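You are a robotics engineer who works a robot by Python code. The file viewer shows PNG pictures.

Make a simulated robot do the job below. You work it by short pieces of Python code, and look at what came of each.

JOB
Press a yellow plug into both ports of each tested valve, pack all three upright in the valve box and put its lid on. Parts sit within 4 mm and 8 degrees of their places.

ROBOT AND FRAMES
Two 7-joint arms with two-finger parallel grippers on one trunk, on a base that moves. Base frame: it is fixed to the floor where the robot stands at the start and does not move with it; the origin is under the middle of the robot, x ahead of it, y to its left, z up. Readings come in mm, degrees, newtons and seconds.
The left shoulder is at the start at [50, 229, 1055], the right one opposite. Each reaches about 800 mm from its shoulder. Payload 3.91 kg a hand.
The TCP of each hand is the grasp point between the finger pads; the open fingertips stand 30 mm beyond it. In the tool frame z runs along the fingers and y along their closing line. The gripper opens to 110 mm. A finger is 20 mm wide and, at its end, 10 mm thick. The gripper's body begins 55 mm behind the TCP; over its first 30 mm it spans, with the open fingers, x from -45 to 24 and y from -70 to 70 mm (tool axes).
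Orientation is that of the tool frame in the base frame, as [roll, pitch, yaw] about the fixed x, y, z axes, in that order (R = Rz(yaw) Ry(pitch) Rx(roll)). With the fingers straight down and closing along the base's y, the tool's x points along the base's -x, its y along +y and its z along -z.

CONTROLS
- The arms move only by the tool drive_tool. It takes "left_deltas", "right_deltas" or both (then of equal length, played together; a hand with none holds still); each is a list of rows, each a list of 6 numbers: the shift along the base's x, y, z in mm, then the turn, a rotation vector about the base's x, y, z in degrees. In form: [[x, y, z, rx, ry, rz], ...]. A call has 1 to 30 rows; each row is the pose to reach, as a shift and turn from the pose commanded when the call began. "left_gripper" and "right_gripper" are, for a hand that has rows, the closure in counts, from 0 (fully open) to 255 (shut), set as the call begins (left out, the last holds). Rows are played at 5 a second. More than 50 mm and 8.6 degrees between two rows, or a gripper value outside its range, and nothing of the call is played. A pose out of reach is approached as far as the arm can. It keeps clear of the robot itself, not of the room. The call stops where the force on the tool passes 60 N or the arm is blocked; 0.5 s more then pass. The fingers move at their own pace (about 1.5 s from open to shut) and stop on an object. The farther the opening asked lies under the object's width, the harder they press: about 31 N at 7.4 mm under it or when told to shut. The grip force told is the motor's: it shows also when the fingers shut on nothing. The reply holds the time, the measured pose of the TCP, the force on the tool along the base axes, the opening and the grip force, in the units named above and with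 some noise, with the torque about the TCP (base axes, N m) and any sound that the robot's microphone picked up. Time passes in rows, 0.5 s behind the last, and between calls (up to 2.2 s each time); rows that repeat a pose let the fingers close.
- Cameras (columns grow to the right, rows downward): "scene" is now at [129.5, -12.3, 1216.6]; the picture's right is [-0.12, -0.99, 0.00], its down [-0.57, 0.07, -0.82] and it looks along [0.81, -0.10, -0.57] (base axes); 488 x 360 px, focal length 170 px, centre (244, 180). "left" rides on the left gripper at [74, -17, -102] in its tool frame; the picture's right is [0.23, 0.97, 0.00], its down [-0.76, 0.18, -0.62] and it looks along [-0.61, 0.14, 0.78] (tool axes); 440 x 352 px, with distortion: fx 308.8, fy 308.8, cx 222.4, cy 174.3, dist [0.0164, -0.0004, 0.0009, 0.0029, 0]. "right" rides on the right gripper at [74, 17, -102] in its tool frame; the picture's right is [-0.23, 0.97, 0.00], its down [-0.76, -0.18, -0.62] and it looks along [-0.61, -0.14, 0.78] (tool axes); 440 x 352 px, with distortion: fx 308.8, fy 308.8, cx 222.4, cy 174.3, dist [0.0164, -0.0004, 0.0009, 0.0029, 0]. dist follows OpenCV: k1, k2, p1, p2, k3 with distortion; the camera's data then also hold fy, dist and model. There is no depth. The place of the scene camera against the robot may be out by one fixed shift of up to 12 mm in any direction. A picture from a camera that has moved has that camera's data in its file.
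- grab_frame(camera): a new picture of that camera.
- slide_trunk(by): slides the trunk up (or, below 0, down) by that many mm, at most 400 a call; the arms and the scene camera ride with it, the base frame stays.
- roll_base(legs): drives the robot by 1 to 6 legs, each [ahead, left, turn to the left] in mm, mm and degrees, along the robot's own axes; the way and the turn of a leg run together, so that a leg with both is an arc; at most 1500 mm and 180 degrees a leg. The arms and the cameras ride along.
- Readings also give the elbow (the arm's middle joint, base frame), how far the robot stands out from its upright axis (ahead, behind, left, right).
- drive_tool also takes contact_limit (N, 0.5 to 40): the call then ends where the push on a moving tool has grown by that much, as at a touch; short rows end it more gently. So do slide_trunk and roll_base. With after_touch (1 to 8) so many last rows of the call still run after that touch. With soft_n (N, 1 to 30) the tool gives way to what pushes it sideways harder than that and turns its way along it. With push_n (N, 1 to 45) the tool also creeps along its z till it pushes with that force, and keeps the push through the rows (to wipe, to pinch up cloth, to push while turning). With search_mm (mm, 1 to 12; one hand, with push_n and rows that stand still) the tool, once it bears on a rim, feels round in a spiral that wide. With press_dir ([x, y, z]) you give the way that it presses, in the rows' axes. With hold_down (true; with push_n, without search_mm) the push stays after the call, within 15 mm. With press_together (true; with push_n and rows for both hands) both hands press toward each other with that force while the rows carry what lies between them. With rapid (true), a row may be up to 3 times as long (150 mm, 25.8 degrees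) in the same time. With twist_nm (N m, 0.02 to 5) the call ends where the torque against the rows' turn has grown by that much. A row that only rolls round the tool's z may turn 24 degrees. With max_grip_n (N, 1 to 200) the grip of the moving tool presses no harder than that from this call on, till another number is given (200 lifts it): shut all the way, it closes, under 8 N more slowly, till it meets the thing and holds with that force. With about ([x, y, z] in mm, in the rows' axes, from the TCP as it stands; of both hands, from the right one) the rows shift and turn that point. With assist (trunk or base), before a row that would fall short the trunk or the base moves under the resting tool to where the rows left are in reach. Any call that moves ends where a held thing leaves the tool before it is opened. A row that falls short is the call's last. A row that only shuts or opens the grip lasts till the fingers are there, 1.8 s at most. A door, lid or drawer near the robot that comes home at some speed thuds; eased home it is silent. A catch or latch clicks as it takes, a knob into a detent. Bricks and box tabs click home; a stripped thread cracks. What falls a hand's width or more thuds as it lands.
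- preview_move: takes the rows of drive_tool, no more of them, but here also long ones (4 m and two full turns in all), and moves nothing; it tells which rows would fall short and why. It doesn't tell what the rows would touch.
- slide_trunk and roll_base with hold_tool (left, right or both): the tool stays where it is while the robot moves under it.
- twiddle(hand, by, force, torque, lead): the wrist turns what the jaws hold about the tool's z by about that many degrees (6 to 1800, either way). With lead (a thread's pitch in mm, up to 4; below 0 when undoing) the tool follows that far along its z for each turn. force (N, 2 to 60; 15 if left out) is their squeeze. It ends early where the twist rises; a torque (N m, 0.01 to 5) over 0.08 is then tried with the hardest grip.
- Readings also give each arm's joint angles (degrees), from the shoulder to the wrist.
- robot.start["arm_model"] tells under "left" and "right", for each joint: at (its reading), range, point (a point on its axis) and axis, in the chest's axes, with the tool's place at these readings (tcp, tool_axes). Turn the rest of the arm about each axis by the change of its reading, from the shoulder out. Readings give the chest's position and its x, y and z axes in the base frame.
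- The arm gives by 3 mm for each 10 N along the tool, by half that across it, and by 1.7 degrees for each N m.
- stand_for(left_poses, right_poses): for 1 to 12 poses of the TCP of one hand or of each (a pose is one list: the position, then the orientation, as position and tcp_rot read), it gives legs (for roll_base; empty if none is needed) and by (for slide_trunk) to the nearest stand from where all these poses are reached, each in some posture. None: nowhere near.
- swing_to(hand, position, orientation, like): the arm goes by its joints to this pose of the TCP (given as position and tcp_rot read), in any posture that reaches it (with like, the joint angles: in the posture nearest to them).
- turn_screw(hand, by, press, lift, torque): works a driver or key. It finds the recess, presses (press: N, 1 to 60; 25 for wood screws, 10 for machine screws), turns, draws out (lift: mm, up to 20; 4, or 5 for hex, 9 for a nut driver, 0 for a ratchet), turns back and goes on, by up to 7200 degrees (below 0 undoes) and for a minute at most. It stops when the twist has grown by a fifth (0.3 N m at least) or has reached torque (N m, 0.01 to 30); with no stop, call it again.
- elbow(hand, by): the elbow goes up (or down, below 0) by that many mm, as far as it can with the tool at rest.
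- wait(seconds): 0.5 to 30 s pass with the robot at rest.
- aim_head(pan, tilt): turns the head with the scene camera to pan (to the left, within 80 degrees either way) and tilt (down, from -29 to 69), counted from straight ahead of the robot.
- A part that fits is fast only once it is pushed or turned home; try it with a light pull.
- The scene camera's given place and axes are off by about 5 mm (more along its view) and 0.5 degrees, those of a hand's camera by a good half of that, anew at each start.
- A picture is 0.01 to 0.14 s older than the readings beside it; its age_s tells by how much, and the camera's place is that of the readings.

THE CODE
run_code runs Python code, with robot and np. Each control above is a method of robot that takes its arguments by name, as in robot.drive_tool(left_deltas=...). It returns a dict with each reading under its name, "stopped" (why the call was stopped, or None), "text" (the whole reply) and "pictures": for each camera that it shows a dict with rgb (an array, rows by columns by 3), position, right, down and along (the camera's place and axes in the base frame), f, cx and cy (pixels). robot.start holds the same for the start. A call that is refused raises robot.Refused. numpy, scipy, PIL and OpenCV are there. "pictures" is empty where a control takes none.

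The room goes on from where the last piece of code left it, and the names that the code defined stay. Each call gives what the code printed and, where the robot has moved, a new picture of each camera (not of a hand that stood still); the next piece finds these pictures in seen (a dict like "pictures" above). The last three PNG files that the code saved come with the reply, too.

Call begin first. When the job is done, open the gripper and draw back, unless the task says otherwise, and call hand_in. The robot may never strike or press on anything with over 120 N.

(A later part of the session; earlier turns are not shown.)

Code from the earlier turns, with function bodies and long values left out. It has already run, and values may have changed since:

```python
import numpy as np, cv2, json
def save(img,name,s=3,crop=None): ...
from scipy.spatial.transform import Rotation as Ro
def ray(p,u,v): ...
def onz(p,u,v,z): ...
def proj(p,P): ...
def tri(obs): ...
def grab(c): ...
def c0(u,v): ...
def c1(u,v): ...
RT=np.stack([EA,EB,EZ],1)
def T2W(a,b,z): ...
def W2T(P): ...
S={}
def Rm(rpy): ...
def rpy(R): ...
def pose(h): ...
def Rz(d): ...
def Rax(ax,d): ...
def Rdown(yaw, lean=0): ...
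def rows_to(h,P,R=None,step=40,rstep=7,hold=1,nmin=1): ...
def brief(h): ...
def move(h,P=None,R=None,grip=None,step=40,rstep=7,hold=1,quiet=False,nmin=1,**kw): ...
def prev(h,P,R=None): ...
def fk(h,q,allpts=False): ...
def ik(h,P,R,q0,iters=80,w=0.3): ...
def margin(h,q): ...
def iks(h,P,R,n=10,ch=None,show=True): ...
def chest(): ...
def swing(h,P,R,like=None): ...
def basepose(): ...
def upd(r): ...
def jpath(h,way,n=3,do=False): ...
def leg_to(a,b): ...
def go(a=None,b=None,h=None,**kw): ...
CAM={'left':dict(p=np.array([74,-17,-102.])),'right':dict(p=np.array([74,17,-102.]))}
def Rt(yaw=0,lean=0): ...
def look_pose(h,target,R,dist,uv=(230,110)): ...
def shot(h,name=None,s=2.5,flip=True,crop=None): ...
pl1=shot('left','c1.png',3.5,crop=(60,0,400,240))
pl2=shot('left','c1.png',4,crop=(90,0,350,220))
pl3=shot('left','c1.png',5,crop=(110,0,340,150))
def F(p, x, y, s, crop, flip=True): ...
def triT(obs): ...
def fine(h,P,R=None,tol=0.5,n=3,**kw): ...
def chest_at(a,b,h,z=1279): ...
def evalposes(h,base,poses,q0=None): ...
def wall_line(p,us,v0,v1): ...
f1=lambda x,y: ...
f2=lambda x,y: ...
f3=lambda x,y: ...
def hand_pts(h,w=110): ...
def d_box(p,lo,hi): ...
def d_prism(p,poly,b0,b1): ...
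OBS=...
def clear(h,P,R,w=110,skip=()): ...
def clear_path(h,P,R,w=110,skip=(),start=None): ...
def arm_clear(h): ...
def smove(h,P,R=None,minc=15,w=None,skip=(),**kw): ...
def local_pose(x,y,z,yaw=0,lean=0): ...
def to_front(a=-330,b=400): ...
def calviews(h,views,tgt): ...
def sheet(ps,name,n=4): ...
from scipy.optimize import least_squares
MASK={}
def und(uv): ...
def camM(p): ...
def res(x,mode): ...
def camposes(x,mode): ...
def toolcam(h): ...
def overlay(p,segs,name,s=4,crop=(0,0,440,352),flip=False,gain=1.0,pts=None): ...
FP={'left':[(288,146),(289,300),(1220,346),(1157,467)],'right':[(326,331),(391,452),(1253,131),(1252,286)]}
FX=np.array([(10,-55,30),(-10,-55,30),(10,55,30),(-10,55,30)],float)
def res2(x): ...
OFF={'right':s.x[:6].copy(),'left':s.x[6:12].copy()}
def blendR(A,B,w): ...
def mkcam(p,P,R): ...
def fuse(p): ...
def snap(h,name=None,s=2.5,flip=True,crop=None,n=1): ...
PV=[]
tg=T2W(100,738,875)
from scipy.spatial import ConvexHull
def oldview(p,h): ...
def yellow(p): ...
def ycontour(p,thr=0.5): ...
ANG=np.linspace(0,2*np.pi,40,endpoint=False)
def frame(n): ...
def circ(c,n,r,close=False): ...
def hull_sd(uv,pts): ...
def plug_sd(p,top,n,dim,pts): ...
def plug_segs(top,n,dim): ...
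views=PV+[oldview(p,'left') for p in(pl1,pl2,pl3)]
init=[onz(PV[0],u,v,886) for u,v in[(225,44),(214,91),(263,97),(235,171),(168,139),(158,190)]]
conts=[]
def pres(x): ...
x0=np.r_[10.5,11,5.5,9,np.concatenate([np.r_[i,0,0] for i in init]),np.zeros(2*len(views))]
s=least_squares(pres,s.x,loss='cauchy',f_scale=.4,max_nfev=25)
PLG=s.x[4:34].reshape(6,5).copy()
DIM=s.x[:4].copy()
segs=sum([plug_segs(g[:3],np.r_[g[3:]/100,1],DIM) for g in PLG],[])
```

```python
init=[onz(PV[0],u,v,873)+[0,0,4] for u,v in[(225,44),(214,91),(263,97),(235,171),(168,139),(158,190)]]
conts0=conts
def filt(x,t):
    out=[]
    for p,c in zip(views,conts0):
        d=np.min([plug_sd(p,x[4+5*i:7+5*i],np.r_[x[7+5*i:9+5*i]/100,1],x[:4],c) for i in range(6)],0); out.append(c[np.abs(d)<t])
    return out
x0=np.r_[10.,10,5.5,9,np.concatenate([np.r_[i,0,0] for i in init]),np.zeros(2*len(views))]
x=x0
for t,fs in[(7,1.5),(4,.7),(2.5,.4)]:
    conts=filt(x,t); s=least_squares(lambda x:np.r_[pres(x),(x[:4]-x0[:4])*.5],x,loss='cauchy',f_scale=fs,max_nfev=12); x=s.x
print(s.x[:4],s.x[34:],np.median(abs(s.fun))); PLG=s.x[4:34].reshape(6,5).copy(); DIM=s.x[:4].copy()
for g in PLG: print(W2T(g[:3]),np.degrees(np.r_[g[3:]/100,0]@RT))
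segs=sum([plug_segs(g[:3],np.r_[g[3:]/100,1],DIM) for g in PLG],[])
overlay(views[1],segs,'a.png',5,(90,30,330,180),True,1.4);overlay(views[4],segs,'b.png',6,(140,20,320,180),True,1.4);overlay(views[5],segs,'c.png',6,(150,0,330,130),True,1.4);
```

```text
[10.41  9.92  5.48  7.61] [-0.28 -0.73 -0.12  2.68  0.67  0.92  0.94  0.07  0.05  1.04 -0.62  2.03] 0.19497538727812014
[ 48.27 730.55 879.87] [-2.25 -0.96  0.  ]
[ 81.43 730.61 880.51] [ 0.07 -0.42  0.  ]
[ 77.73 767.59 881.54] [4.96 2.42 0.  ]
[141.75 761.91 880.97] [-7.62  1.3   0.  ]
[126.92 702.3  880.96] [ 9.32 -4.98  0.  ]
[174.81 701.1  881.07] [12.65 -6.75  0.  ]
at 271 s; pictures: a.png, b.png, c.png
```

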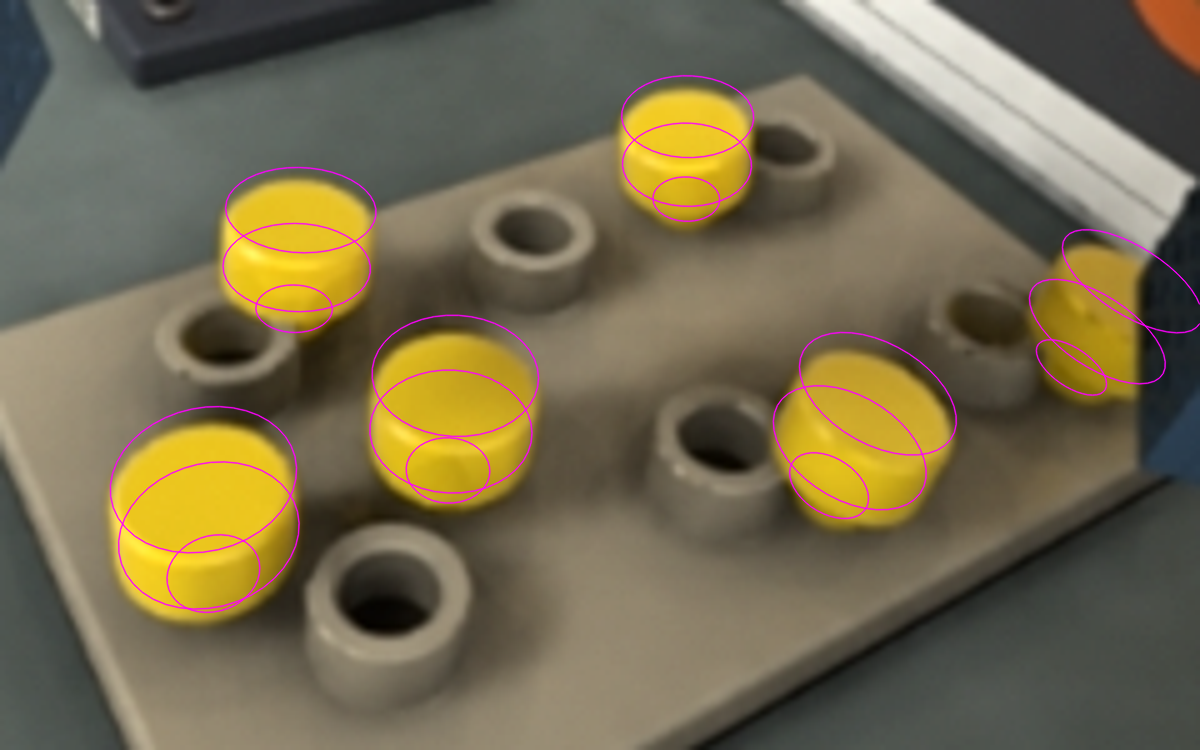

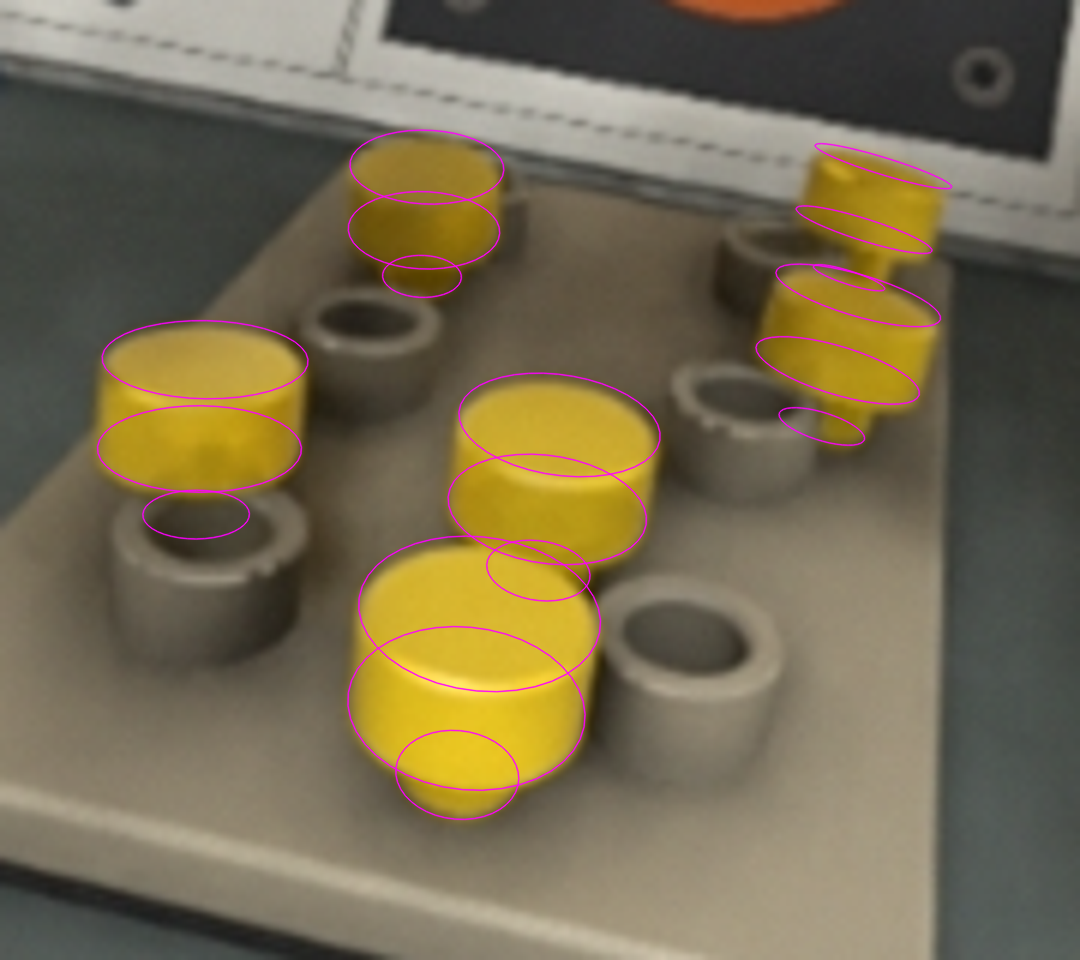

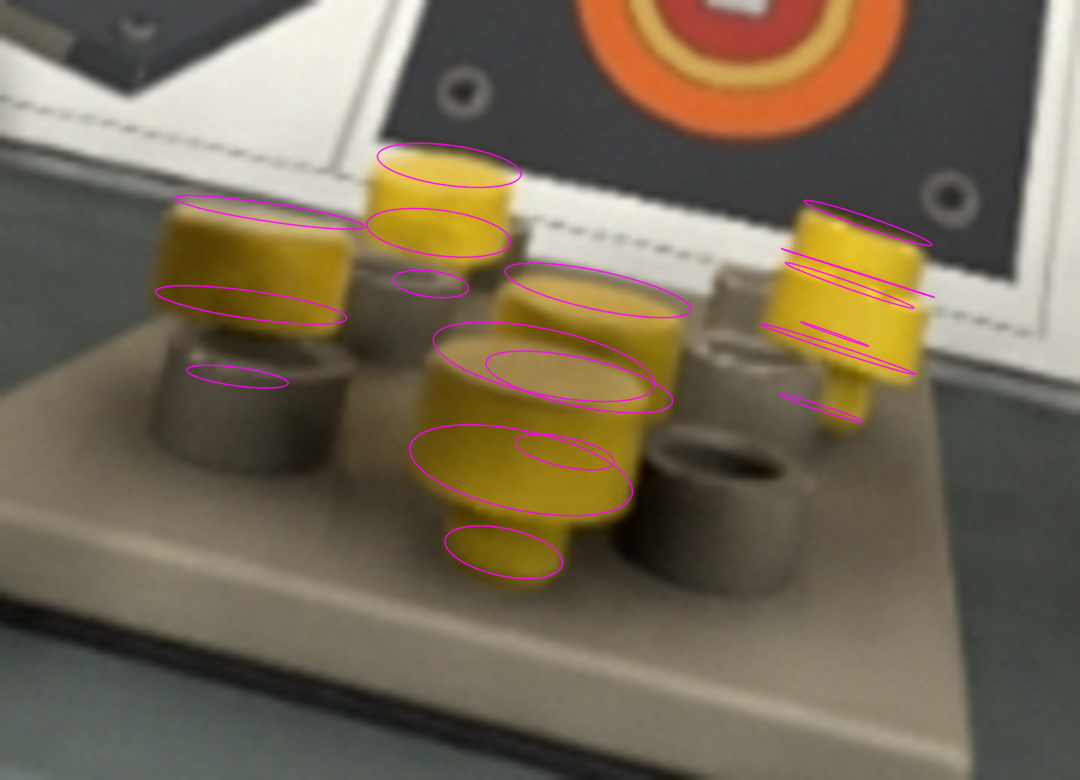

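```python
smove('left',T2W(40,720,1080),Rt(40,0))
smove('left',*local_pose(400,220,1240,0,5))
smove('right',*local_pose(420,-200,1240,0,5))
def to_end(a=10,b=-280,h=110):
    go(-350,basepose()[1]) if basepose()[0]>-340 else None
    go(-340,-270); go(h=h); go(a,b-15); go(a,b)
to_end()
brief('right')
```

```text
left T [  39.   720.  1081.9] W [ 732.2  630.8 1081.9] rpy [179.8, -0.2, -171.3] F [0.0, 0.1, -0.1] w 109.8 g 0.0 elbT [-105.  980. 1286.]
   clear (70.8, 'plugs') arm (205.2, 'card1') [94.7, 47.3, -95.1, 115.7, -87.7, 87.3, -76.1]
left T [  33.1  766.7 1241.9] W [ 751.1  673.9 1241.9] rpy [-179.6, 5.2, 153.0] F [-0.1, -0.9, -0.8] w 109.8 g 0.1 elbT [-147. 1001. 1338.]
   clear (121.9, 'card1') arm (352.3, 'card1') [108.8, 53.9, -82.1, 113.3, -74.6, 103.6, -118.0]
right T [  78.5  347.3 1239.6] W [ 574.7  290.7 1239.6] rpy [-179.9, 5.3, 153.0] F [0.1, -0.1, -0.3] w 110.0 g 0.1 elbT [ -79.   90. 1376.]
   clear (114.8, 'card1') arm (275.2, 'card1') [118.9, 48.8, -95.9, 109.4, -71.5, 96.2, -119.3]
base [-345.9 -275.5    3.1] [-107.1, -25.9, -27.8] [457.0, 295.0, 530.0, 513.0]
base [-346.1 -273.1  106.4] [-105.5, -24.6, 75.3] [457.0, 295.0, 531.0, 512.0]
base [   4.4 -297.8  106.5] [176.4, -224.1, 75.5] [457.0, 295.0, 531.0, 513.0]
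base [  10.9 -278.   106.5] [194.2, -210.9, 75.6] [458.0, 295.0, 531.0, 513.0]
right T [  83.2  178.8 1239. ] W [ 492.2  143.7 1239. ] rpy [-179.9, 5.3, -104.5] F [-1.0, 0.2, -0.2] w 110.0 g 0.0 elbT [ 372.   82. 1374.]
at 293 s; pictures: scene, right, left
```

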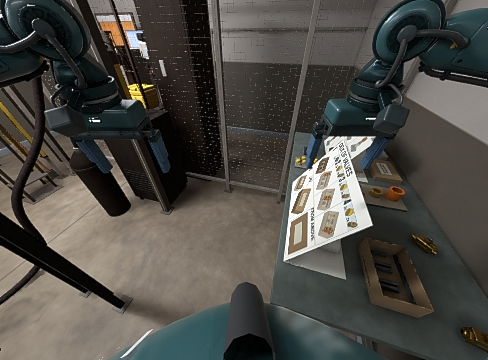

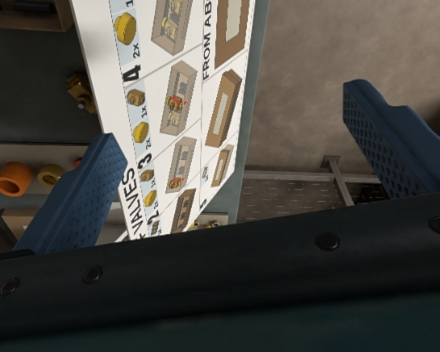

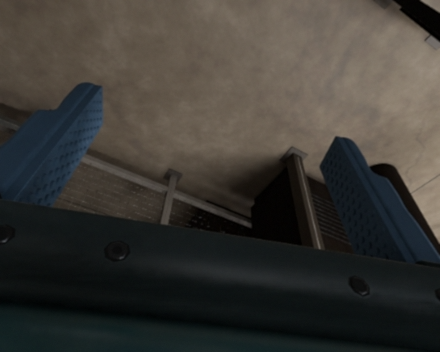

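```python
go(h=112)
smove('right',T2W(230,220,1230),Rt(90,0))
smove('right',T2W(335,200,1150),Rt(65,0))
smove('right',T2W(390,150,1020),Rt(30,0))
tg=T2W(498,67,872)
R=Rt(0,5); P=look_pose('right',tg,R,200,(225,120)); print(W2T(P))
smove('right',P,R); VA=snap('right','a.png',6,crop=(150,50,300,190),n=3)
```

```text
base [   9.7 -279.9  112. ] [194.2, -208.9, 81.1] [457.0, 295.0, 532.0, 512.0]
right T [ 232.6  222.3 1228. ] W [ 642.8  104.3 1228. ] rpy [179.9, 0.1, -120.8] F [-0.4, -0.1, 0.0] w 110.0 g 0.1 elbT [ 448.   40. 1314.]
  off by [ 3.5  0.6 -2. ]
   clear (80.1, 'card1') arm (101.3, 'wall') [121.1, 76.1, -98.3, 105.9, -76.5, 108.8, -126.7]
right T [ 332.6  199.2 1152.8] W [ 716.7   33.1 1152.8] rpy [179.9, -0.1, -146.2] F [-0.8, 0.0, -0.5] w 110.0 g 0.0 elbT [ 495.  -42. 1261.]
  off by [-2.5  0.5  2.8]
   clear (55.4, 'card1') arm (53.7, 'wall') [115.8, 95.9, -100.1, 111.2, -86.6, 105.4, -116.7]
right T [ 387.9  148.1 1020.5] W [ 737.9  -39.1 1020.5] rpy [-179.7, 0.1, 179.4] F [-0.1, -0.4, -0.2] w 110.0 g 0.0 elbT [ 511. -127. 1229.]
   clear (77.0, 'box') arm (38.2, 'wall') [111.2, 112.8, -116.8, 116.6, -100.6, 87.6, -92.4]
[472.22  70.17 943.71]
right T [473.2  70.6 943.8] W [ 771.3 -149.4  943.8] rpy [179.9, 4.7, 149.0] F [-0.5, -0.2, 1.2] w 110.0 g 0.0 elbT [ 500. -218. 1208.]
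   clear (40.1, 'box') arm (49.5, 'wall') [106.7, 130.0, -123.1, 114.5, -113.3, 77.5, -77.0]
at 300 s; pictures: scene, right, left, a.png
```

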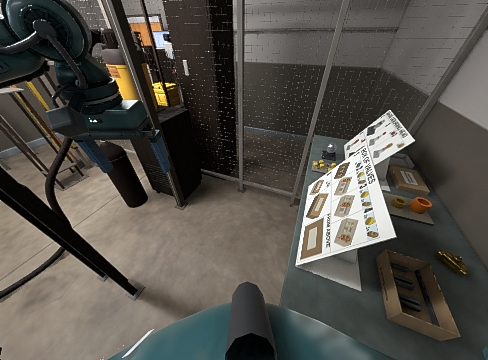

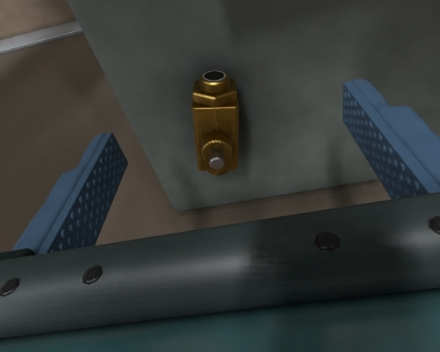

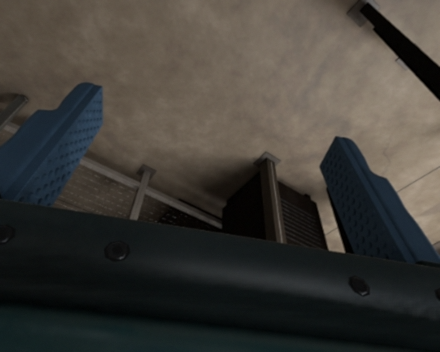

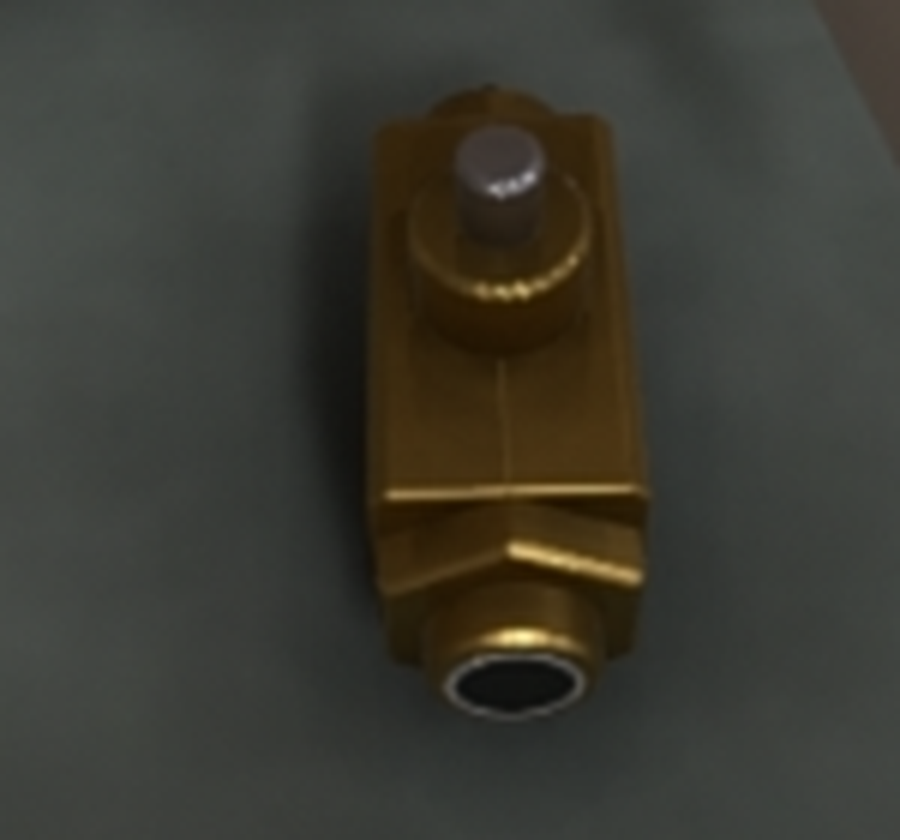

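```python
R=Rt(45,10); P=look_pose('right',tg,R,200,(225,120)); print(W2T(P))
smove('right',P,R); VB=snap('right','a.png',6,crop=(140,50,310,190),n=3)
R=Rt(5,-20); P=look_pose('right',tg,R,200,(225,120)); print(W2T(P))
smove('right',P,R); VC=snap('right','b.png',6,crop=(150,40,300,190),n=3)
```

```text
[473.18  46.66 941.19]
right T [474.9  47.5 940.3] W [ 760.9 -170.1  940.3] rpy [-179.9, 10.1, -165.6] F [0.1, 0.0, -0.4] w 110.0 g 0.0 elbT [ 498. -245. 1255.]
   clear (33.9, 'box') arm (51.0, 'wall') [92.3, 133.8, -120.4, 121.6, -117.2, 61.8, -117.1]
[504.64  70.76 947.88]
Traceback (most recent call last):
  File "code60", line 5, in <module>
    smove('right',P,R); VC=snap('right','b.png',6,crop=(150,40,300,190),n=3)
    ~~~~~^^^^^^^^^^^^^
  File "code46", line 43, in smove
    if c[0]<minc: raise Exception(f'clearance {c}')
                  ^^^^^^^^^^^^^^^^^^^^^^^^^^^^^^^^^
Exception: clearance (-29.4, 'wall')
at 303 s; pictures: scene, right, a.png
```

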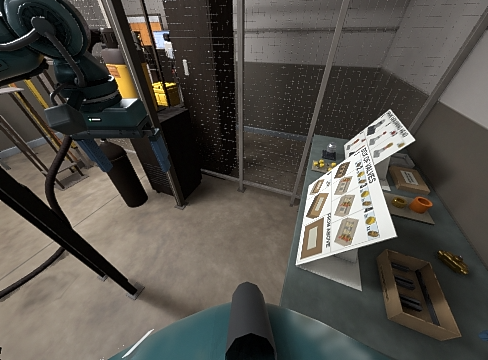

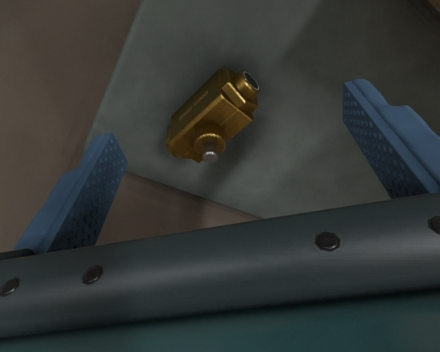

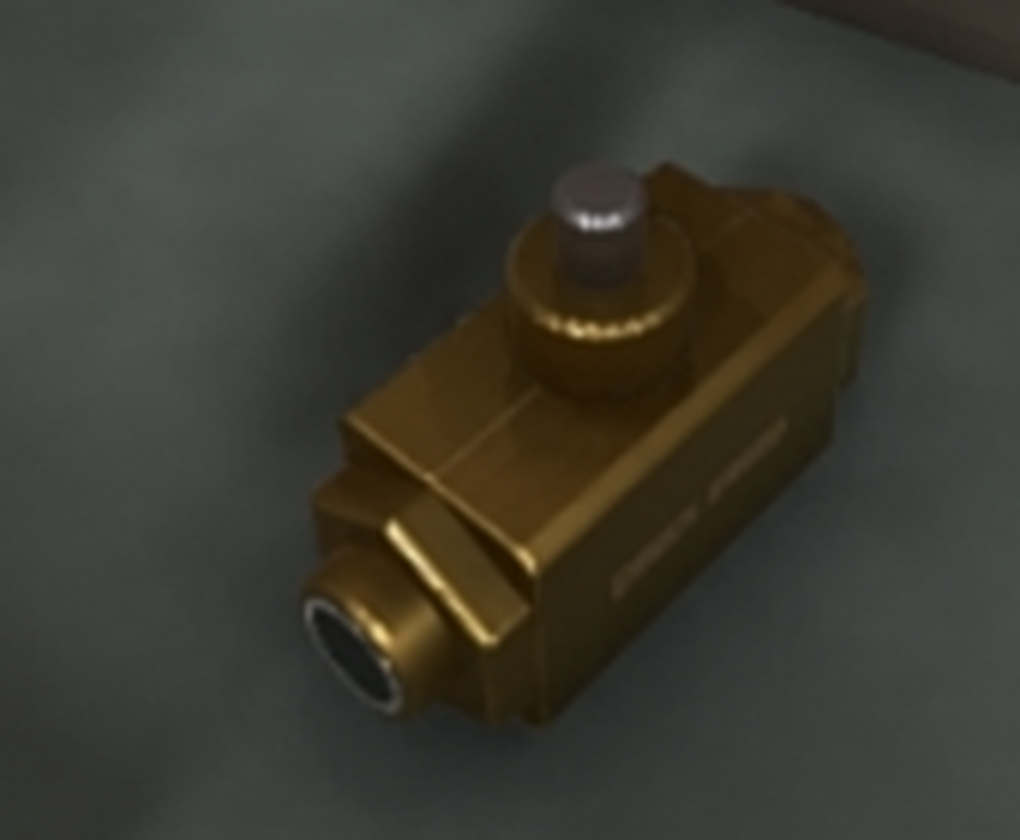

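```python
R=Rt(90,5); P=look_pose('right',tg,R,200,(225,120)); print(W2T(P),clear('right',P,R))
smove('right',P,R); VC=snap('right','b.png',6,crop=(130,60,320,190),n=3)
```

```text
[494.83  41.22 943.71] (32.2, 'wall')
right T [495.8  41.6 944.3] W [ 775.8 -185.9  944.3] rpy [179.9, 5.0, -120.9] F [0.1, 0.4, 0.8] w 110.0 g 0.1 elbT [ 505. -212. 1321.]
   clear (32.2, 'wall') arm (44.3, 'wall') [72.6, 128.2, -113.3, 113.7, -95.7, 46.9, -172.6]
at 305 s; pictures: scene, right, b.png
```

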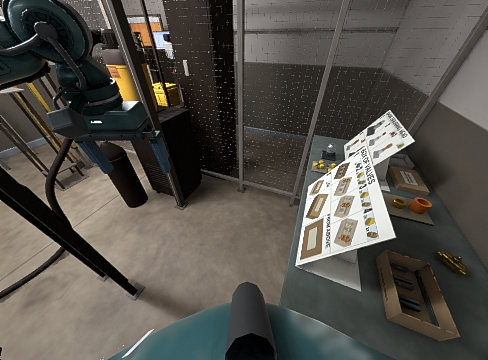

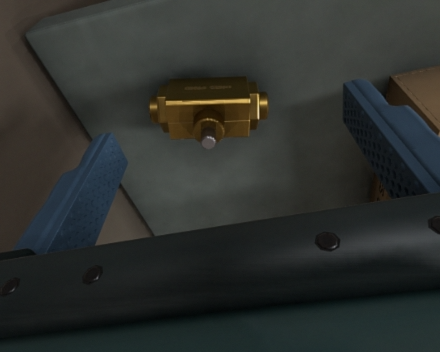

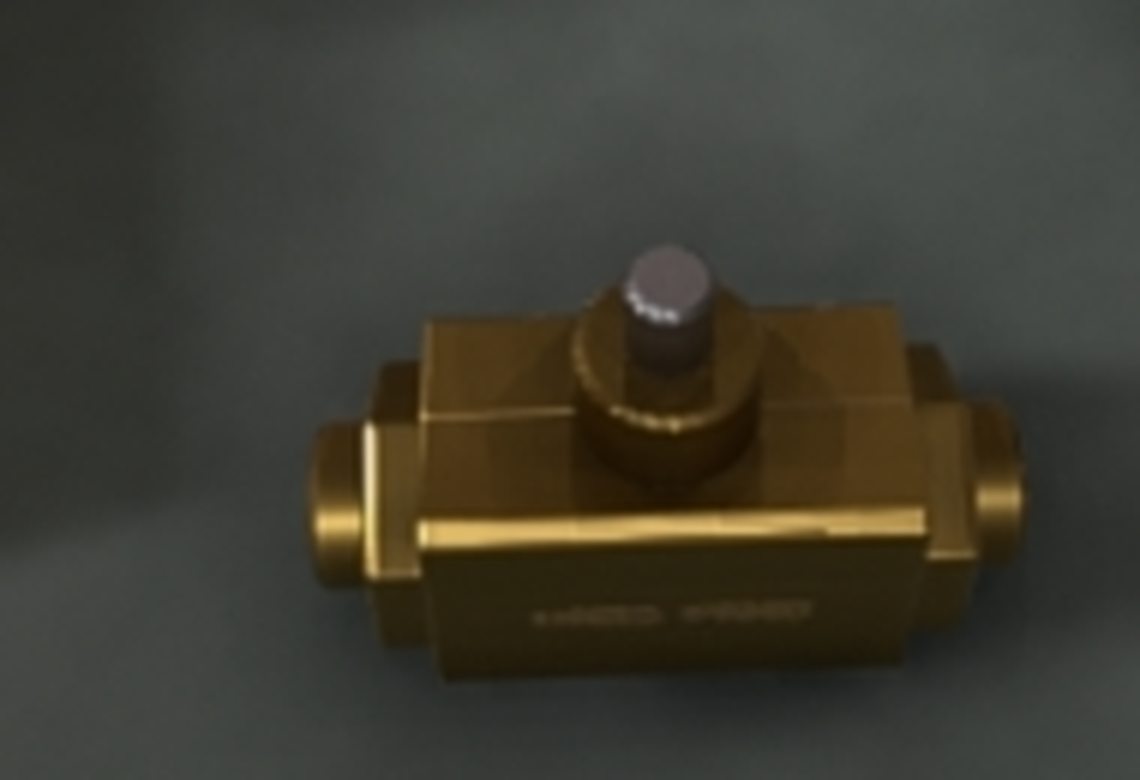

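```python
fa=lambda x,y:F(VA,x,y,6,(150,50,300,190)); fb=lambda x,y:F(VB,x,y,6,(140,50,310,190)); fc=lambda x,y:F(VC,x,y,6,(130,60,320,190))
print('stem',triT([fa(500,157),fb(600,190),fc(668,283)]))
print('port',triT([fa(515,685),fb(353,656)]))
print('top mid near',triT([fa(510,491),fb(430,478),fc(421,416)]))
print('top near L',triT([fa(387,494),fb(347,418),fc(428,321)]))
print('top near R',triT([fa(638,488),fb(524,548),fc(418,522)]))
print('top far L',triT([fa(390,122),fb(665,162),fc(893,302)]))
print('top far R',triT([fa(600,115),fb(835,260),fc(923,508)]))
print('bot near R',triT([fb(545,726),fc(444,681)]),'bot far R',triT([fb(832,440),fc(903,663)]))
print('hex vertex',triT([fa(512,547),fb(390,525),fc(368,424)]))
```

```text
stem (array([508.2,  59.7, 902.9]), np.float64(0.5))
port (array([472.3,  67.1, 865.9]), np.float64(0.4))
top mid near (array([484.3,  64.8, 882.2]), np.float64(0.8))
top near L (array([486.8,  76.4, 881.7]), np.float64(0.8))
top near R (array([481.9,  52.8, 882.4]), np.float64(1.2))
top far L (array([534.4,  66.6, 882. ]), np.float64(1.2))
top far R (array([529.1,  43.1, 882.5]), np.float64(0.4))
bot near R (array([482.2,  51.6, 852.5]), np.float64(0.3)) bot far R (array([530.2,  41.9, 852.3]), np.float64(0.5))
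hex vertex (array([478.9,  65.9, 880.9]), np.float64(0.8))
at 305 s; pictures: none, as the robot has not moved
```

```python
ZT=852.
OBS['table']=lambda p:d_box(p,(0,3,800),(595,1205,ZT))
def cnt(w): return int(round(255*(1-w/110)))
def valve_segs(Cc,Rv,plugs=False):
    # Cc: centre on the port axis; Rv columns: axis, width, up
    L=[]
    for z,w in((15,11.7),(-15,13)): L.append([(-24.2,-w,z),(24.2,-w,z),(24.2,w,z),(-24.2,w,z),(-24.2,-w,z)])
    L.append([(-24.2,0,15),(24.2,0,15)])
    L.append(circ(np.array([0,0,36.]),[0,0,1],4,1)); L.append(circ(np.array([0,0,25.]),[0,0,1],9,1))
    for s in(-1,1):
        L.append(circ(np.array([s*36.5,0,0]),[1,0,0],6.5,1))
        if plugs: L+= [circ(np.array([s*36.5,0,0]),[1,0,0],10,1),circ(np.array([s*46.5,0,0]),[1,0,0],10,1)]
    return [Cc+np.array(l,float)@Rv.T for l in L]
def Rv_t(yaw): return RT@Rz(yaw)
Vc=T2W(508.1,59.7,ZT+15); Vy=-11.7
R=Rt(Vy,0)
smove('right',T2W(490,55,960),Rt(40,0))
smove('right',Vc+[0,0,75],R,grip=cnt(60),hold=4)
p=snap('right',n=2); overlay(p,valve_segs(Vc,Rv_t(Vy)),'a.png',6,(130,0,300,150),True,1.5); print(W2T(p['P']))
```

```text
right T [489.3  53.8 958.7] W [ 776.5 -172.1  958.7] rpy [179.9, -0.1, -171.1] F [0.5, 0.4, 0.3] w 110.0 g 0.1 elbT [ 506. -194. 1314.]
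   clear (27.9, 'wall') arm (43.4, 'wall') [72.4, 125.0, -108.0, 112.6, -92.9, 56.3, -121.0]
right T [508.4  58.8 943. ] W [ 795.4 -177.6  943. ] rpy [-179.9, 0.2, 137.7] F [0.4, 0.2, 0.5] w 59.6 g 0.0 elbT [ 513. -184. 1306.]
   clear (34.1, 'wall') arm (36.1, 'wall') [74.0, 122.9, -111.1, 107.3, -91.9, 54.6, -73.3]
[508.37  59.43 942.89]
at 310 s; pictures: scene, right, a.png
```

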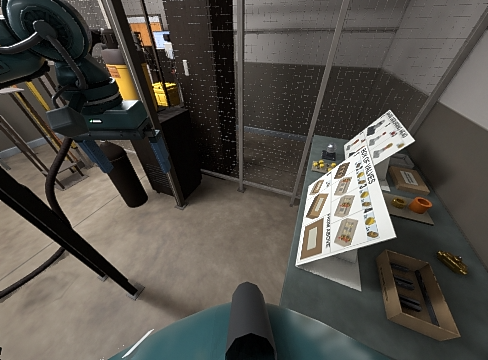

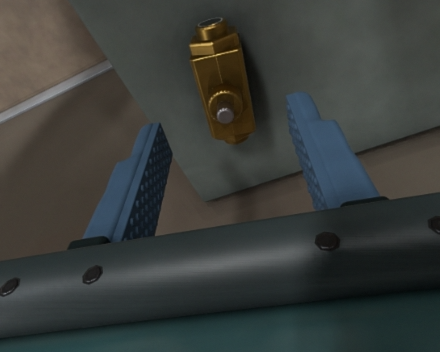

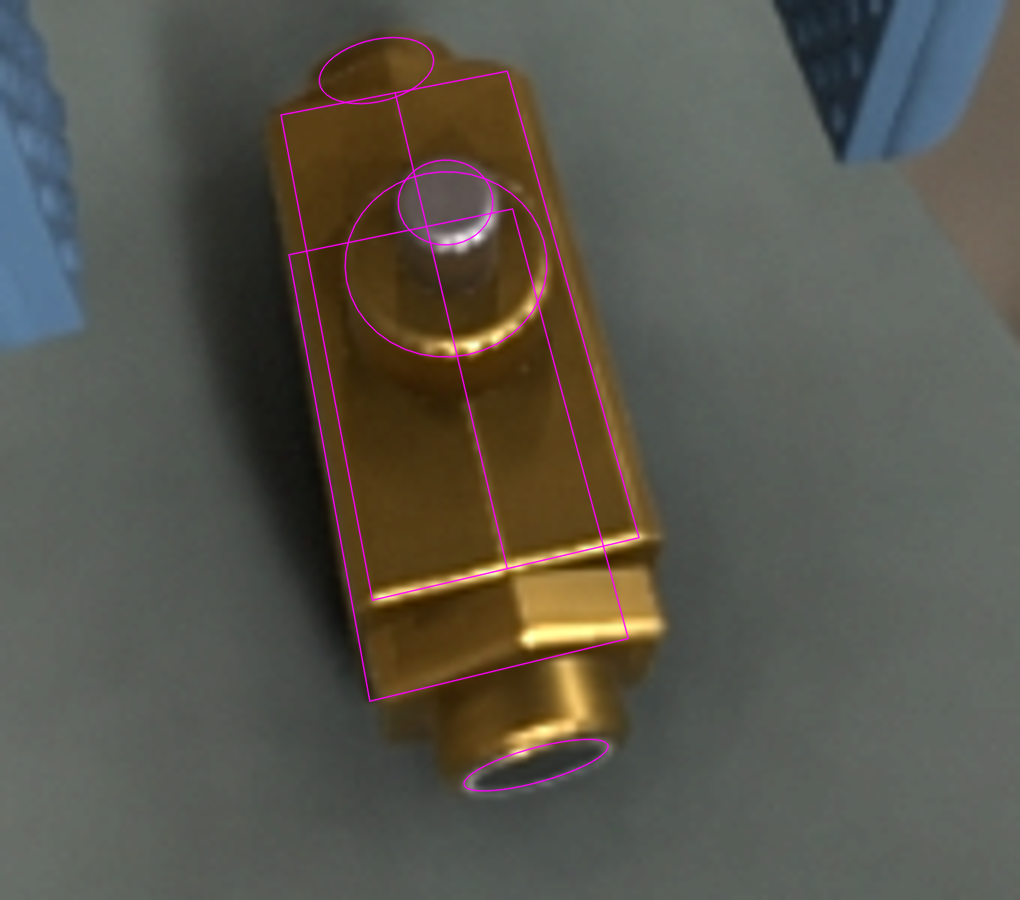

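```python
def rel(h,d,rv=(0,0,0),n=None,hold=2,grip=None,step=25,quiet=False,**kw):
    d=np.array(d,float); rv=np.array(rv,float)
    n=n or int(max(1,np.ceil(np.linalg.norm(d)/step),np.ceil(np.linalg.norm(rv)/6)))
    rows=[list(map(float,np.r_[d*i/n,rv*i/n])) for i in range(1,n+1)]; rows+=[rows[-1]]*hold
    a={h+'_deltas':rows}
    if grip is not None: a[h+'_gripper']=int(grip)
    r=upd(robot.drive_tool(**a,**kw))
    if not quiet: brief(h)
    return r
def gripto(h,c,**kw): return rel(h,[0,0,0],n=1,hold=7,grip=c,**kw)
rel('right',T2W(508.1,59.7,ZT+34.5)-p['P'],contact_limit=6)
gripto('right',255)
rel('right',[0,0,60])
p=snap('right',n=3); G1=p
overlay(p,valve_segs(p['P']+p['R']@[0,0,19.5],p['R']@np.diag([-1,1,-1])),'a.png',6,(130,10,300,190),True,1.5); print(W2T(p['P']),S['right_wrist_force'])
```

```text
right T [508.   60.  887.4] W [ 795.7 -176.4  887.4] rpy [-179.9, 0.2, 137.7] F [0.8, -0.8, 0.3] w 59.6 g 0.0 elbT [ 512. -149. 1291.]
right T [508.   59.9 887.5] W [ 795.6 -176.5  887.5] rpy [-179.9, 0.2, 137.7] F [-0.9, -1.6, 0.7] w 27.9 g 31.2 elbT [ 512. -149. 1291.]
right T [507.8  58.6 946.4] W [ 794.8 -177.5  946.4] rpy [-179.8, 0.2, 137.7] F [0.0, 0.3, -3.9] w 27.9 g 31.1 elbT [ 511. -183. 1310.]
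[507.83  58.95 945.56] [0.4, -0.2, -4.3]
at 317 s; pictures: scene, right, a.png
```

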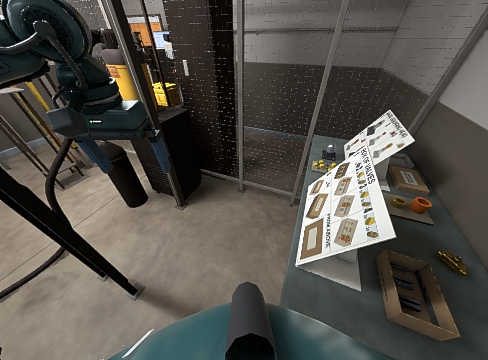

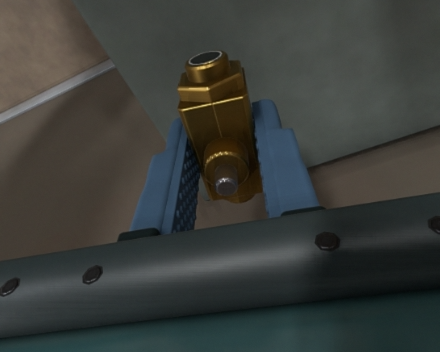

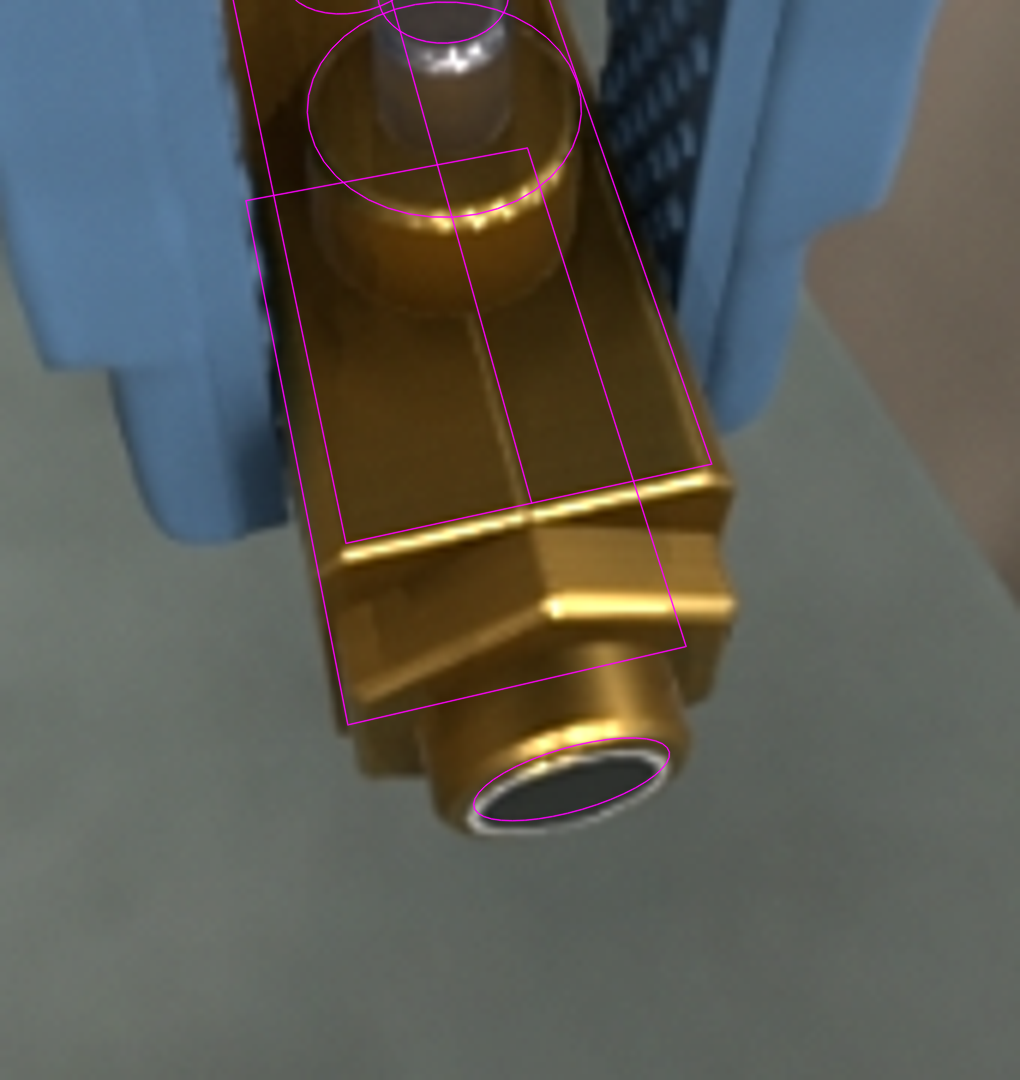

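```python
def out_of_end():
    smove('right',T2W(440,130,1020),Rt(20,0))
    smove('right',T2W(340,210,1150),Rt(60,0))
    smove('right',T2W(230,230,1230),Rt(90,0))
    smove('right',*local_pose(420,-200,1230,0,5))
out_of_end()
def Rside(az,up):
    z=np.array([np.cos(np.radians(az)),np.sin(np.radians(az)),0]); x=np.array([0,0,up*1.]); return np.stack([x,np.cross(z,x),z],1)
for az in(50,70,90):
  for pos in([400,0,-220],[380,-20,-280]):
    for up in(1,-1):
        for q0 in ([60,30,-70,100,-100,60,0],[60,30,-70,100,0,30,0],[60,30,-70,100,60,-60,0]):
            q,ep,er=ik('right',np.array(pos,float),Rside(az,up),q0,60)
            if ep<2: print(az,pos,up,q.round(0),round(margin('right',q)),fk('right',q,True)[2][3].round(0))
```

```text
right T [ 440.1  131.1 1018.9] W [ 774.   -80.5 1018.9] rpy [-179.7, 0.4, 168.9] F [-0.4, -0.2, -3.8] w 27.9 g 30.6 elbT [ 513. -143. 1307.]
   clear (43.3, 'wall') arm (36.2, 'wall') [73.2, 115.6, -92.2, 112.8, -90.3, 71.4, -90.6]
right T [ 340.5  213.  1154.1] W [ 730.5   40.9 1154.1] rpy [179.6, -0.3, -151.0] F [-0.1, -0.4, -4.4] w 27.9 g 31.1 elbT [ 497.  -36. 1276.]
  off by [1.9 2.3 4.1]
   clear (86.6, 'box') arm (52.3, 'wall') [77.5, 95.0, -64.0, 107.5, -84.4, 102.4, -114.6]
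right T [ 229.6  227.5 1229.1] W [ 642.9  110.3 1229.1] rpy [-179.9, -0.3, -120.7] F [0.2, 0.1, -4.5] w 27.9 g 30.5 elbT [ 433.   56. 1286.]
   clear (81.4, 'card1') arm (115.9, 'wall') [101.0, 73.7, -73.7, 103.6, -79.8, 115.6, -125.6]
right T [  36.6  186.  1225.7] W [ 455.9  173.8 1225.7] rpy [180.0, 5.1, -99.1] F [-0.3, 0.5, -4.3] w 27.9 g 31.2 elbT [ 328.  131. 1329.]
  off by [-1.1  1.6 -4.3]
   clear (79.1, 'card1') arm (188.6, 'card1') [105.1, 48.4, -80.2, 109.1, -77.9, 104.0, -117.1]
50 [400, 0, -220] 1 [  -9.   10.  -24.  123. -124.   30.  -47.] 21 [  20. -274. -306.]
50 [400, 0, -220] 1 [ 38.  45. -81. 123. -54. -27. -81.] 21 [ 196. -433. -184.]
50 [400, 0, -220] 1 [ 40.  45. -84. 123. -55. -29. -78.] 21 [ 203. -434. -177.]
50 [400, 0, -220] -1 [ 19.  39. -59. 123. -34. -16.  69.] 21 [ 141. -413. -234.]
50 [400, 0, -220] -1 [  5.  30. -42. 123.  19. -14.   7.] 21 [  87. -372. -273.]
50 [400, 0, -220] -1 [  8.  33. -47. 123.   2. -13.  27.] 21 [ 103. -386. -263.]
50 [380, -20, -280] 1 [ -5.  30. -39. 117. -98.   6. -62.] 27 [  41. -373. -275.]
50 [380, -20, -280] 1 [ 19.  44. -70. 117. -82. -19. -63.] 27 [ 135. -433. -219.]
50 [380, -20, -280] 1 [ 29.  46. -81. 117. -81. -26. -60.] 27 [ 163. -439. -199.]
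50 [380, -20, -280] -1 [ -1.  34. -45. 117. -33.  -1.  56.] 27 [  61. -393. -264.]
50 [380, -20, -280] -1 [ -1.  34. -44. 117.  23.  -1.   0.] 27 [  59. -391. -265.]
50 [380, -20, -280] -1 [ -1.  34. -44. 117.   0.  -1.  23.] 27 [  60. -391. -265.]
70 [400, 0, -220] 1 [  59.   48.  -99.  115. -111.  -19.  -12.] 29 [ 241. -445. -116.]
70 [400, 0, -220] 1 [ 23.  41. -54. 115. -59.  14. -78.] 29 [ 157. -420. -220.]
70 [400, 0, -220] 1 [  59.   48.  -98.  115. -111.  -19.  -12.] 29 [ 241. -445. -116.]
70 [400, 0, -220] -1 [ 30.  44. -63. 115. -35.   9.  81.] 29 [ 176. -433. -198.]
70 [400, 0, -220] -1 [ 40.  47. -76. 115.  21.   8.  29.] 29 [ 200. -442. -169.]
70 [400, 0, -220] -1 [ 48.  48. -84. 115.  49.  11.   4.] 29 [ 216. -445. -149.]
70 [380, -20, -280] 1 [  56.   48. -105.  109. -119.  -28.   -9.] 35 [ 231. -445. -130.]
70 [380, -20, -280] 1 [  6.  35. -41. 109. -58.  26. -92.] 35 [  91. -398. -257.]
70 [380, -20, -280] 1 [  56.   48. -105.  109. -119.  -28.   -9.] 35 [ 231. -445. -130.]
70 [380, -20, -280] -1 [ 15.  42. -54. 109. -33.  19.  69.] 35 [ 125. -426. -229.]
70 [380, -20, -280] -1 [ 31.  48. -74. 109.  15.  17.  27.] 35 [ 169. -445. -189.]
70 [380, -20, -280] -1 [ 39.  49. -85. 109.  36.  19.  10.] 35 [ 191. -449. -169.]
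90 [400, 0, -220] 1 [ 25.  33. -45. 102. -55.  47. -82.] 42 [ 174. -388. -236.]
90 [400, 0, -220] 1 [ 29.  36. -51. 102. -49.  43. -86.] 42 [ 185. -400. -221.]
90 [400, 0, -220] 1 [ 15.  21. -27. 102. 108. -60. 107.] 42 [ 142. -333. -278.]
90 [400, 0, -220] -1 [ 37.  41. -62. 102. -35.  38.  85.] 42 [ 206. -418. -191.]
90 [400, 0, -220] -1 [ 53.  44. -84. 102.  -8.  33.  64.] 42 [ 240. -431. -139.]
90 [400, 0, -220] -1 [ 13.  19. -24. 102. 105. -63. -72.] 42 [ 137. -320. -284.]
90 [380, -20, -280] 1 [ 16.  33. -42.  97. -53.  52. -93.] 47 [ 138. -387. -253.]
90 [380, -20, -280] 1 [ 19.  35. -46.  97. -49.  49. -95.] 47 [ 147. -396. -243.]
90 [380, -20, -280] 1 [  7.  20. -23.  97. 109. -66.  96.] 43 [ 104. -328. -290.]
90 [380, -20, -280] -1 [ 28.  41. -59.  97. -34.  43.  75.] 47 [ 173. -418. -214.]
90 [380, -20, -280] -1 [ 43.  45. -81.  97. -10.  38.  57.] 47 [ 212. -433. -168.]
90 [380, -20, -280] -1 [  6.  18. -21.  97. 107. -68. -83.] 41 [ 100. -319. -293.]
at 324 s; pictures: scene, right
```

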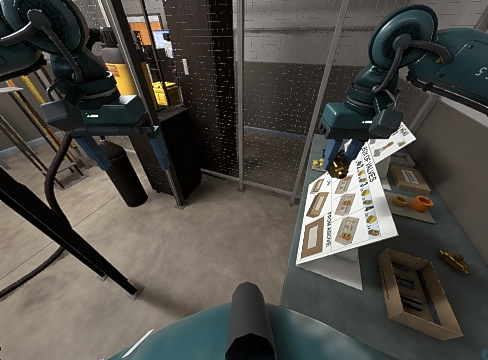

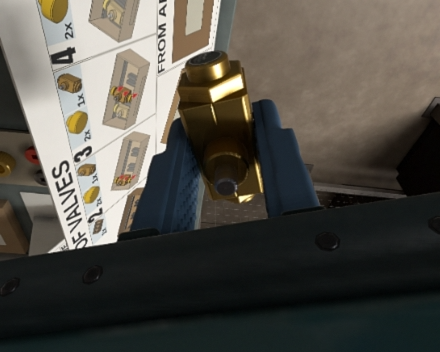

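```python
def to_front(a=-410,b=520):
    go(-340,-280); go(h=0); go(-400,b); go(a,b,0)
to_front()
WP=T2W(-45,500,1060)   # where the right TCP holds the valve
RU=RT@Rside(90,1); RD=RT@Rside(90,-1)
smove('right',T2W(-30,400,1160),Rt(-45,0))
smove('right',WP,RU)
upd(robot.aim_head(pan=10,tilt=38))
```

```text
base [-349.3 -282.9  111.9] [-117.5, -29.5, 80.9] [461.0, 295.0, 530.0, 513.0]
base [-349.2 -283.    -2.1] [-116.2, -31.6, -32.9] [462.0, 295.0, 530.0, 512.0]
base [-390.   497.4   -3.7] [248.9, 659.3, -34.3] [462.0, 295.0, 530.0, 513.0]
base [-409.1  520.8    0. ] [240.4, 693.1, -31.1] [462.0, 295.0, 529.0, 513.0]
right T [ -30.9  401.5 1159.7] W [ 508.7  393.4 1159.7] rpy [-179.7, 0.1, 104.2] F [-0.4, -0.3, -3.9] w 27.9 g 31.1 elbT [-108.  114. 1318.]
   clear (158.3, 'card1') arm (255.2, 'card1') [101.2, 38.6, -86.7, 116.0, -77.4, 95.6, -56.9]
right T [ -46.2  497.7 1060.1] W [ 544.9  483.8 1060.1] rpy [-93.9, -89.8, -27.4] F [-1.2, 0.3, -4.6] w 27.9 g 30.7 elbT [-231.   69. 1088.]
   clear (76.7, 'card1') arm (108.9, 'card1') [33.2, 48.4, -61.2, 111.9, -33.8, 34.6, -95.6]
at 349 s; pictures: scene, right, left
```

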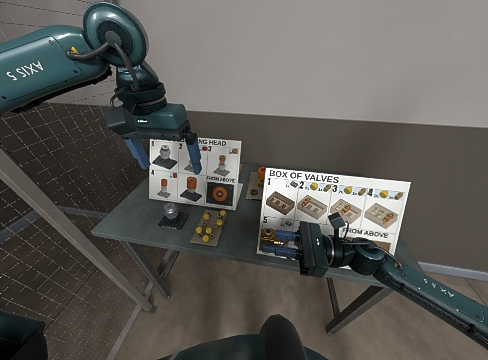

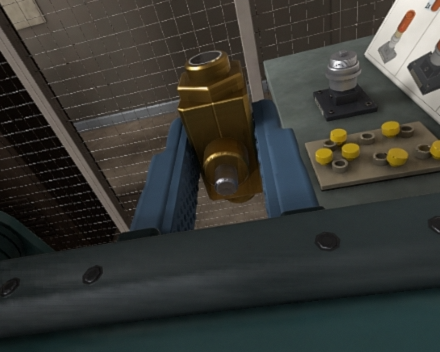

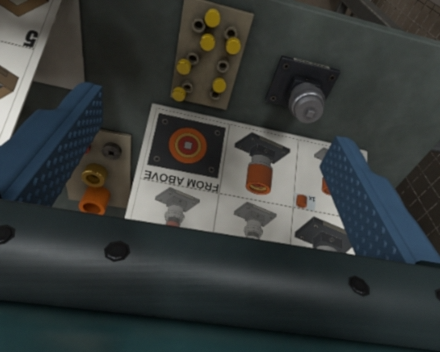

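```python
g1=lambda x,y:F(views[1],x,y,5,(90,30,330,180)); g2=lambda x,y:F(views[2],x,y,5,(90,10,330,190)); g4=lambda x,y:F(views[4],x,y,6,(140,20,320,180))
SK=[]
for o in [[g1(388,588),g2(297,480),g4(686,637)],[g1(228,338),g2(380,192),g4(210,527)],[g1(533,233),g2(681,251),g4(371,322)],[g1(727,440),g2(617,555),g4(743,398)],[g1(786,142),g2(1000,318)],[g1(987,320),g2(958,635)]]:
    t,e=triT(o); print(t,e); SK.append(t)
SK=np.array(SK)
print('tray',triT([g2(80,611),F(views[3],778,850,3.5,(60,0,400,240))]),triT([g1(805,74),g2(1187,219)]))
PT=W2T(PLG[:,:3])
def finger_clear(i,yaw,rem,w=30):
    c,s=np.cos(np.radians(yaw)),np.sin(np.radians(yaw)); out=[]
    for objs,r in((SK,9),(PT[[j for j in rem if j!=i]],10.3)):
        if len(objs)==0: out.append(99); continue
        d=objs[:,:2]-PT[i,:2]; x=np.abs(d@[c,s]); y=np.abs(d@[-s,c])
        dx=np.maximum(x-10,0); dy=np.maximum(np.maximum(10-y,y-(w/2+10)),0); out.append(round((np.hypot(dx,dy)-r).min(),1))
    return out
rem=list(range(6))
for i in range(6):
    print(i,[(y,*map(float,finger_clear(i,y,rem))) for y in range(-90,91,15)])
```

```text
[ 63.8 713.3 870.5] 0.9
[ 63.8 760.2 870.4] 1.6
[113.  759.9 870.3] 1.1
[113.  713.1 870.3] 1.4
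[162.7 759.7 870.2] 0.1
[162.3 713.1 868.8] 0.1
tray (array([ 39. , 688.2, 872.3]), np.float64(0.4)) (array([191.8, 785.6, 859.6]), np.float64(0.1))
0 [(-90, -1.8, -2.1), (-75, 1.7, -3.2), (-60, -0.4, -2.8), (-45, -2.0, 3.1), (-30, -0.6, 8.4), (-15, -1.3, 10.1), (0, -3.5, 12.6), (15, -8.5, 11.8), (30, -9.0, 8.5), (45, -9.0, 3.2), (60, -9.0, -2.7), (75, -6.4, -3.3), (90, -1.8, -2.1)]
1 [(-90, -1.7, -2.1), (-75, -6.8, -3.2), (-60, -9.0, -2.8), (-45, -9.0, 3.1), (-30, -9.0, 2.5), (-15, -6.4, -0.0), (0, -1.4, 1.7), (15, -0.9, 1.4), (30, 0.4, 0.0), (45, -0.6, 3.2), (60, -0.5, -2.7), (75, 1.0, -3.3), (90, -1.7, -2.1)]
2 [(-90, -9.0, 17.1), (-75, -9.0, 12.1), (-60, -9.0, 10.1), (-45, -9.0, 8.5), (-30, -9.0, 2.5), (-15, -7.5, -0.0), (0, -4.3, 1.7), (15, -0.6, 1.4), (30, 2.1, 0.0), (45, -1.6, 3.7), (60, -5.3, 9.9), (75, -8.3, 14.5), (90, -9.0, 17.1)]
3 [(-90, -9.0, 28.7), (-75, -9.0, 27.1), (-60, -6.6, 28.2), (-45, -2.6, 24.8), (-30, 0.4, 24.4), (-15, 3.7, 26.1), (0, 4.4, 24.6), (15, 1.0, 24.6), (30, -2.0, 27.6), (45, -5.7, 29.3), (60, -9.0, 27.1), (75, -9.0, 28.0), (90, -9.0, 28.7)]
4 [(-90, -8.2, 12.6), (-75, -5.0, 10.9), (-60, -1.9, 11.5), (-45, 1.6, 15.7), (-30, 1.7, 21.8), (-15, -2.0, 26.1), (0, -5.1, 24.6), (15, -8.3, 19.8), (30, -9.0, 16.7), (45, -9.0, 14.7), (60, -9.0, 11.1), (75, -9.0, 11.3), (90, -8.2, 12.6)]
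5 [(-90, -7.0, 12.6), (-75, -4.1, 10.9), (-60, -0.6, 11.5), (-45, 3.1, 15.7), (-30, 0.0, 21.8), (-15, -3.6, 26.3), (0, -6.5, 28.6), (15, -9.0, 25.6), (30, -9.0, 20.6), (45, -9.0, 14.7), (60, -9.0, 11.1), (75, -9.0, 11.3), (90, -7.0, 12.6)]
at 349 s; pictures: none, as the robot has not moved
```

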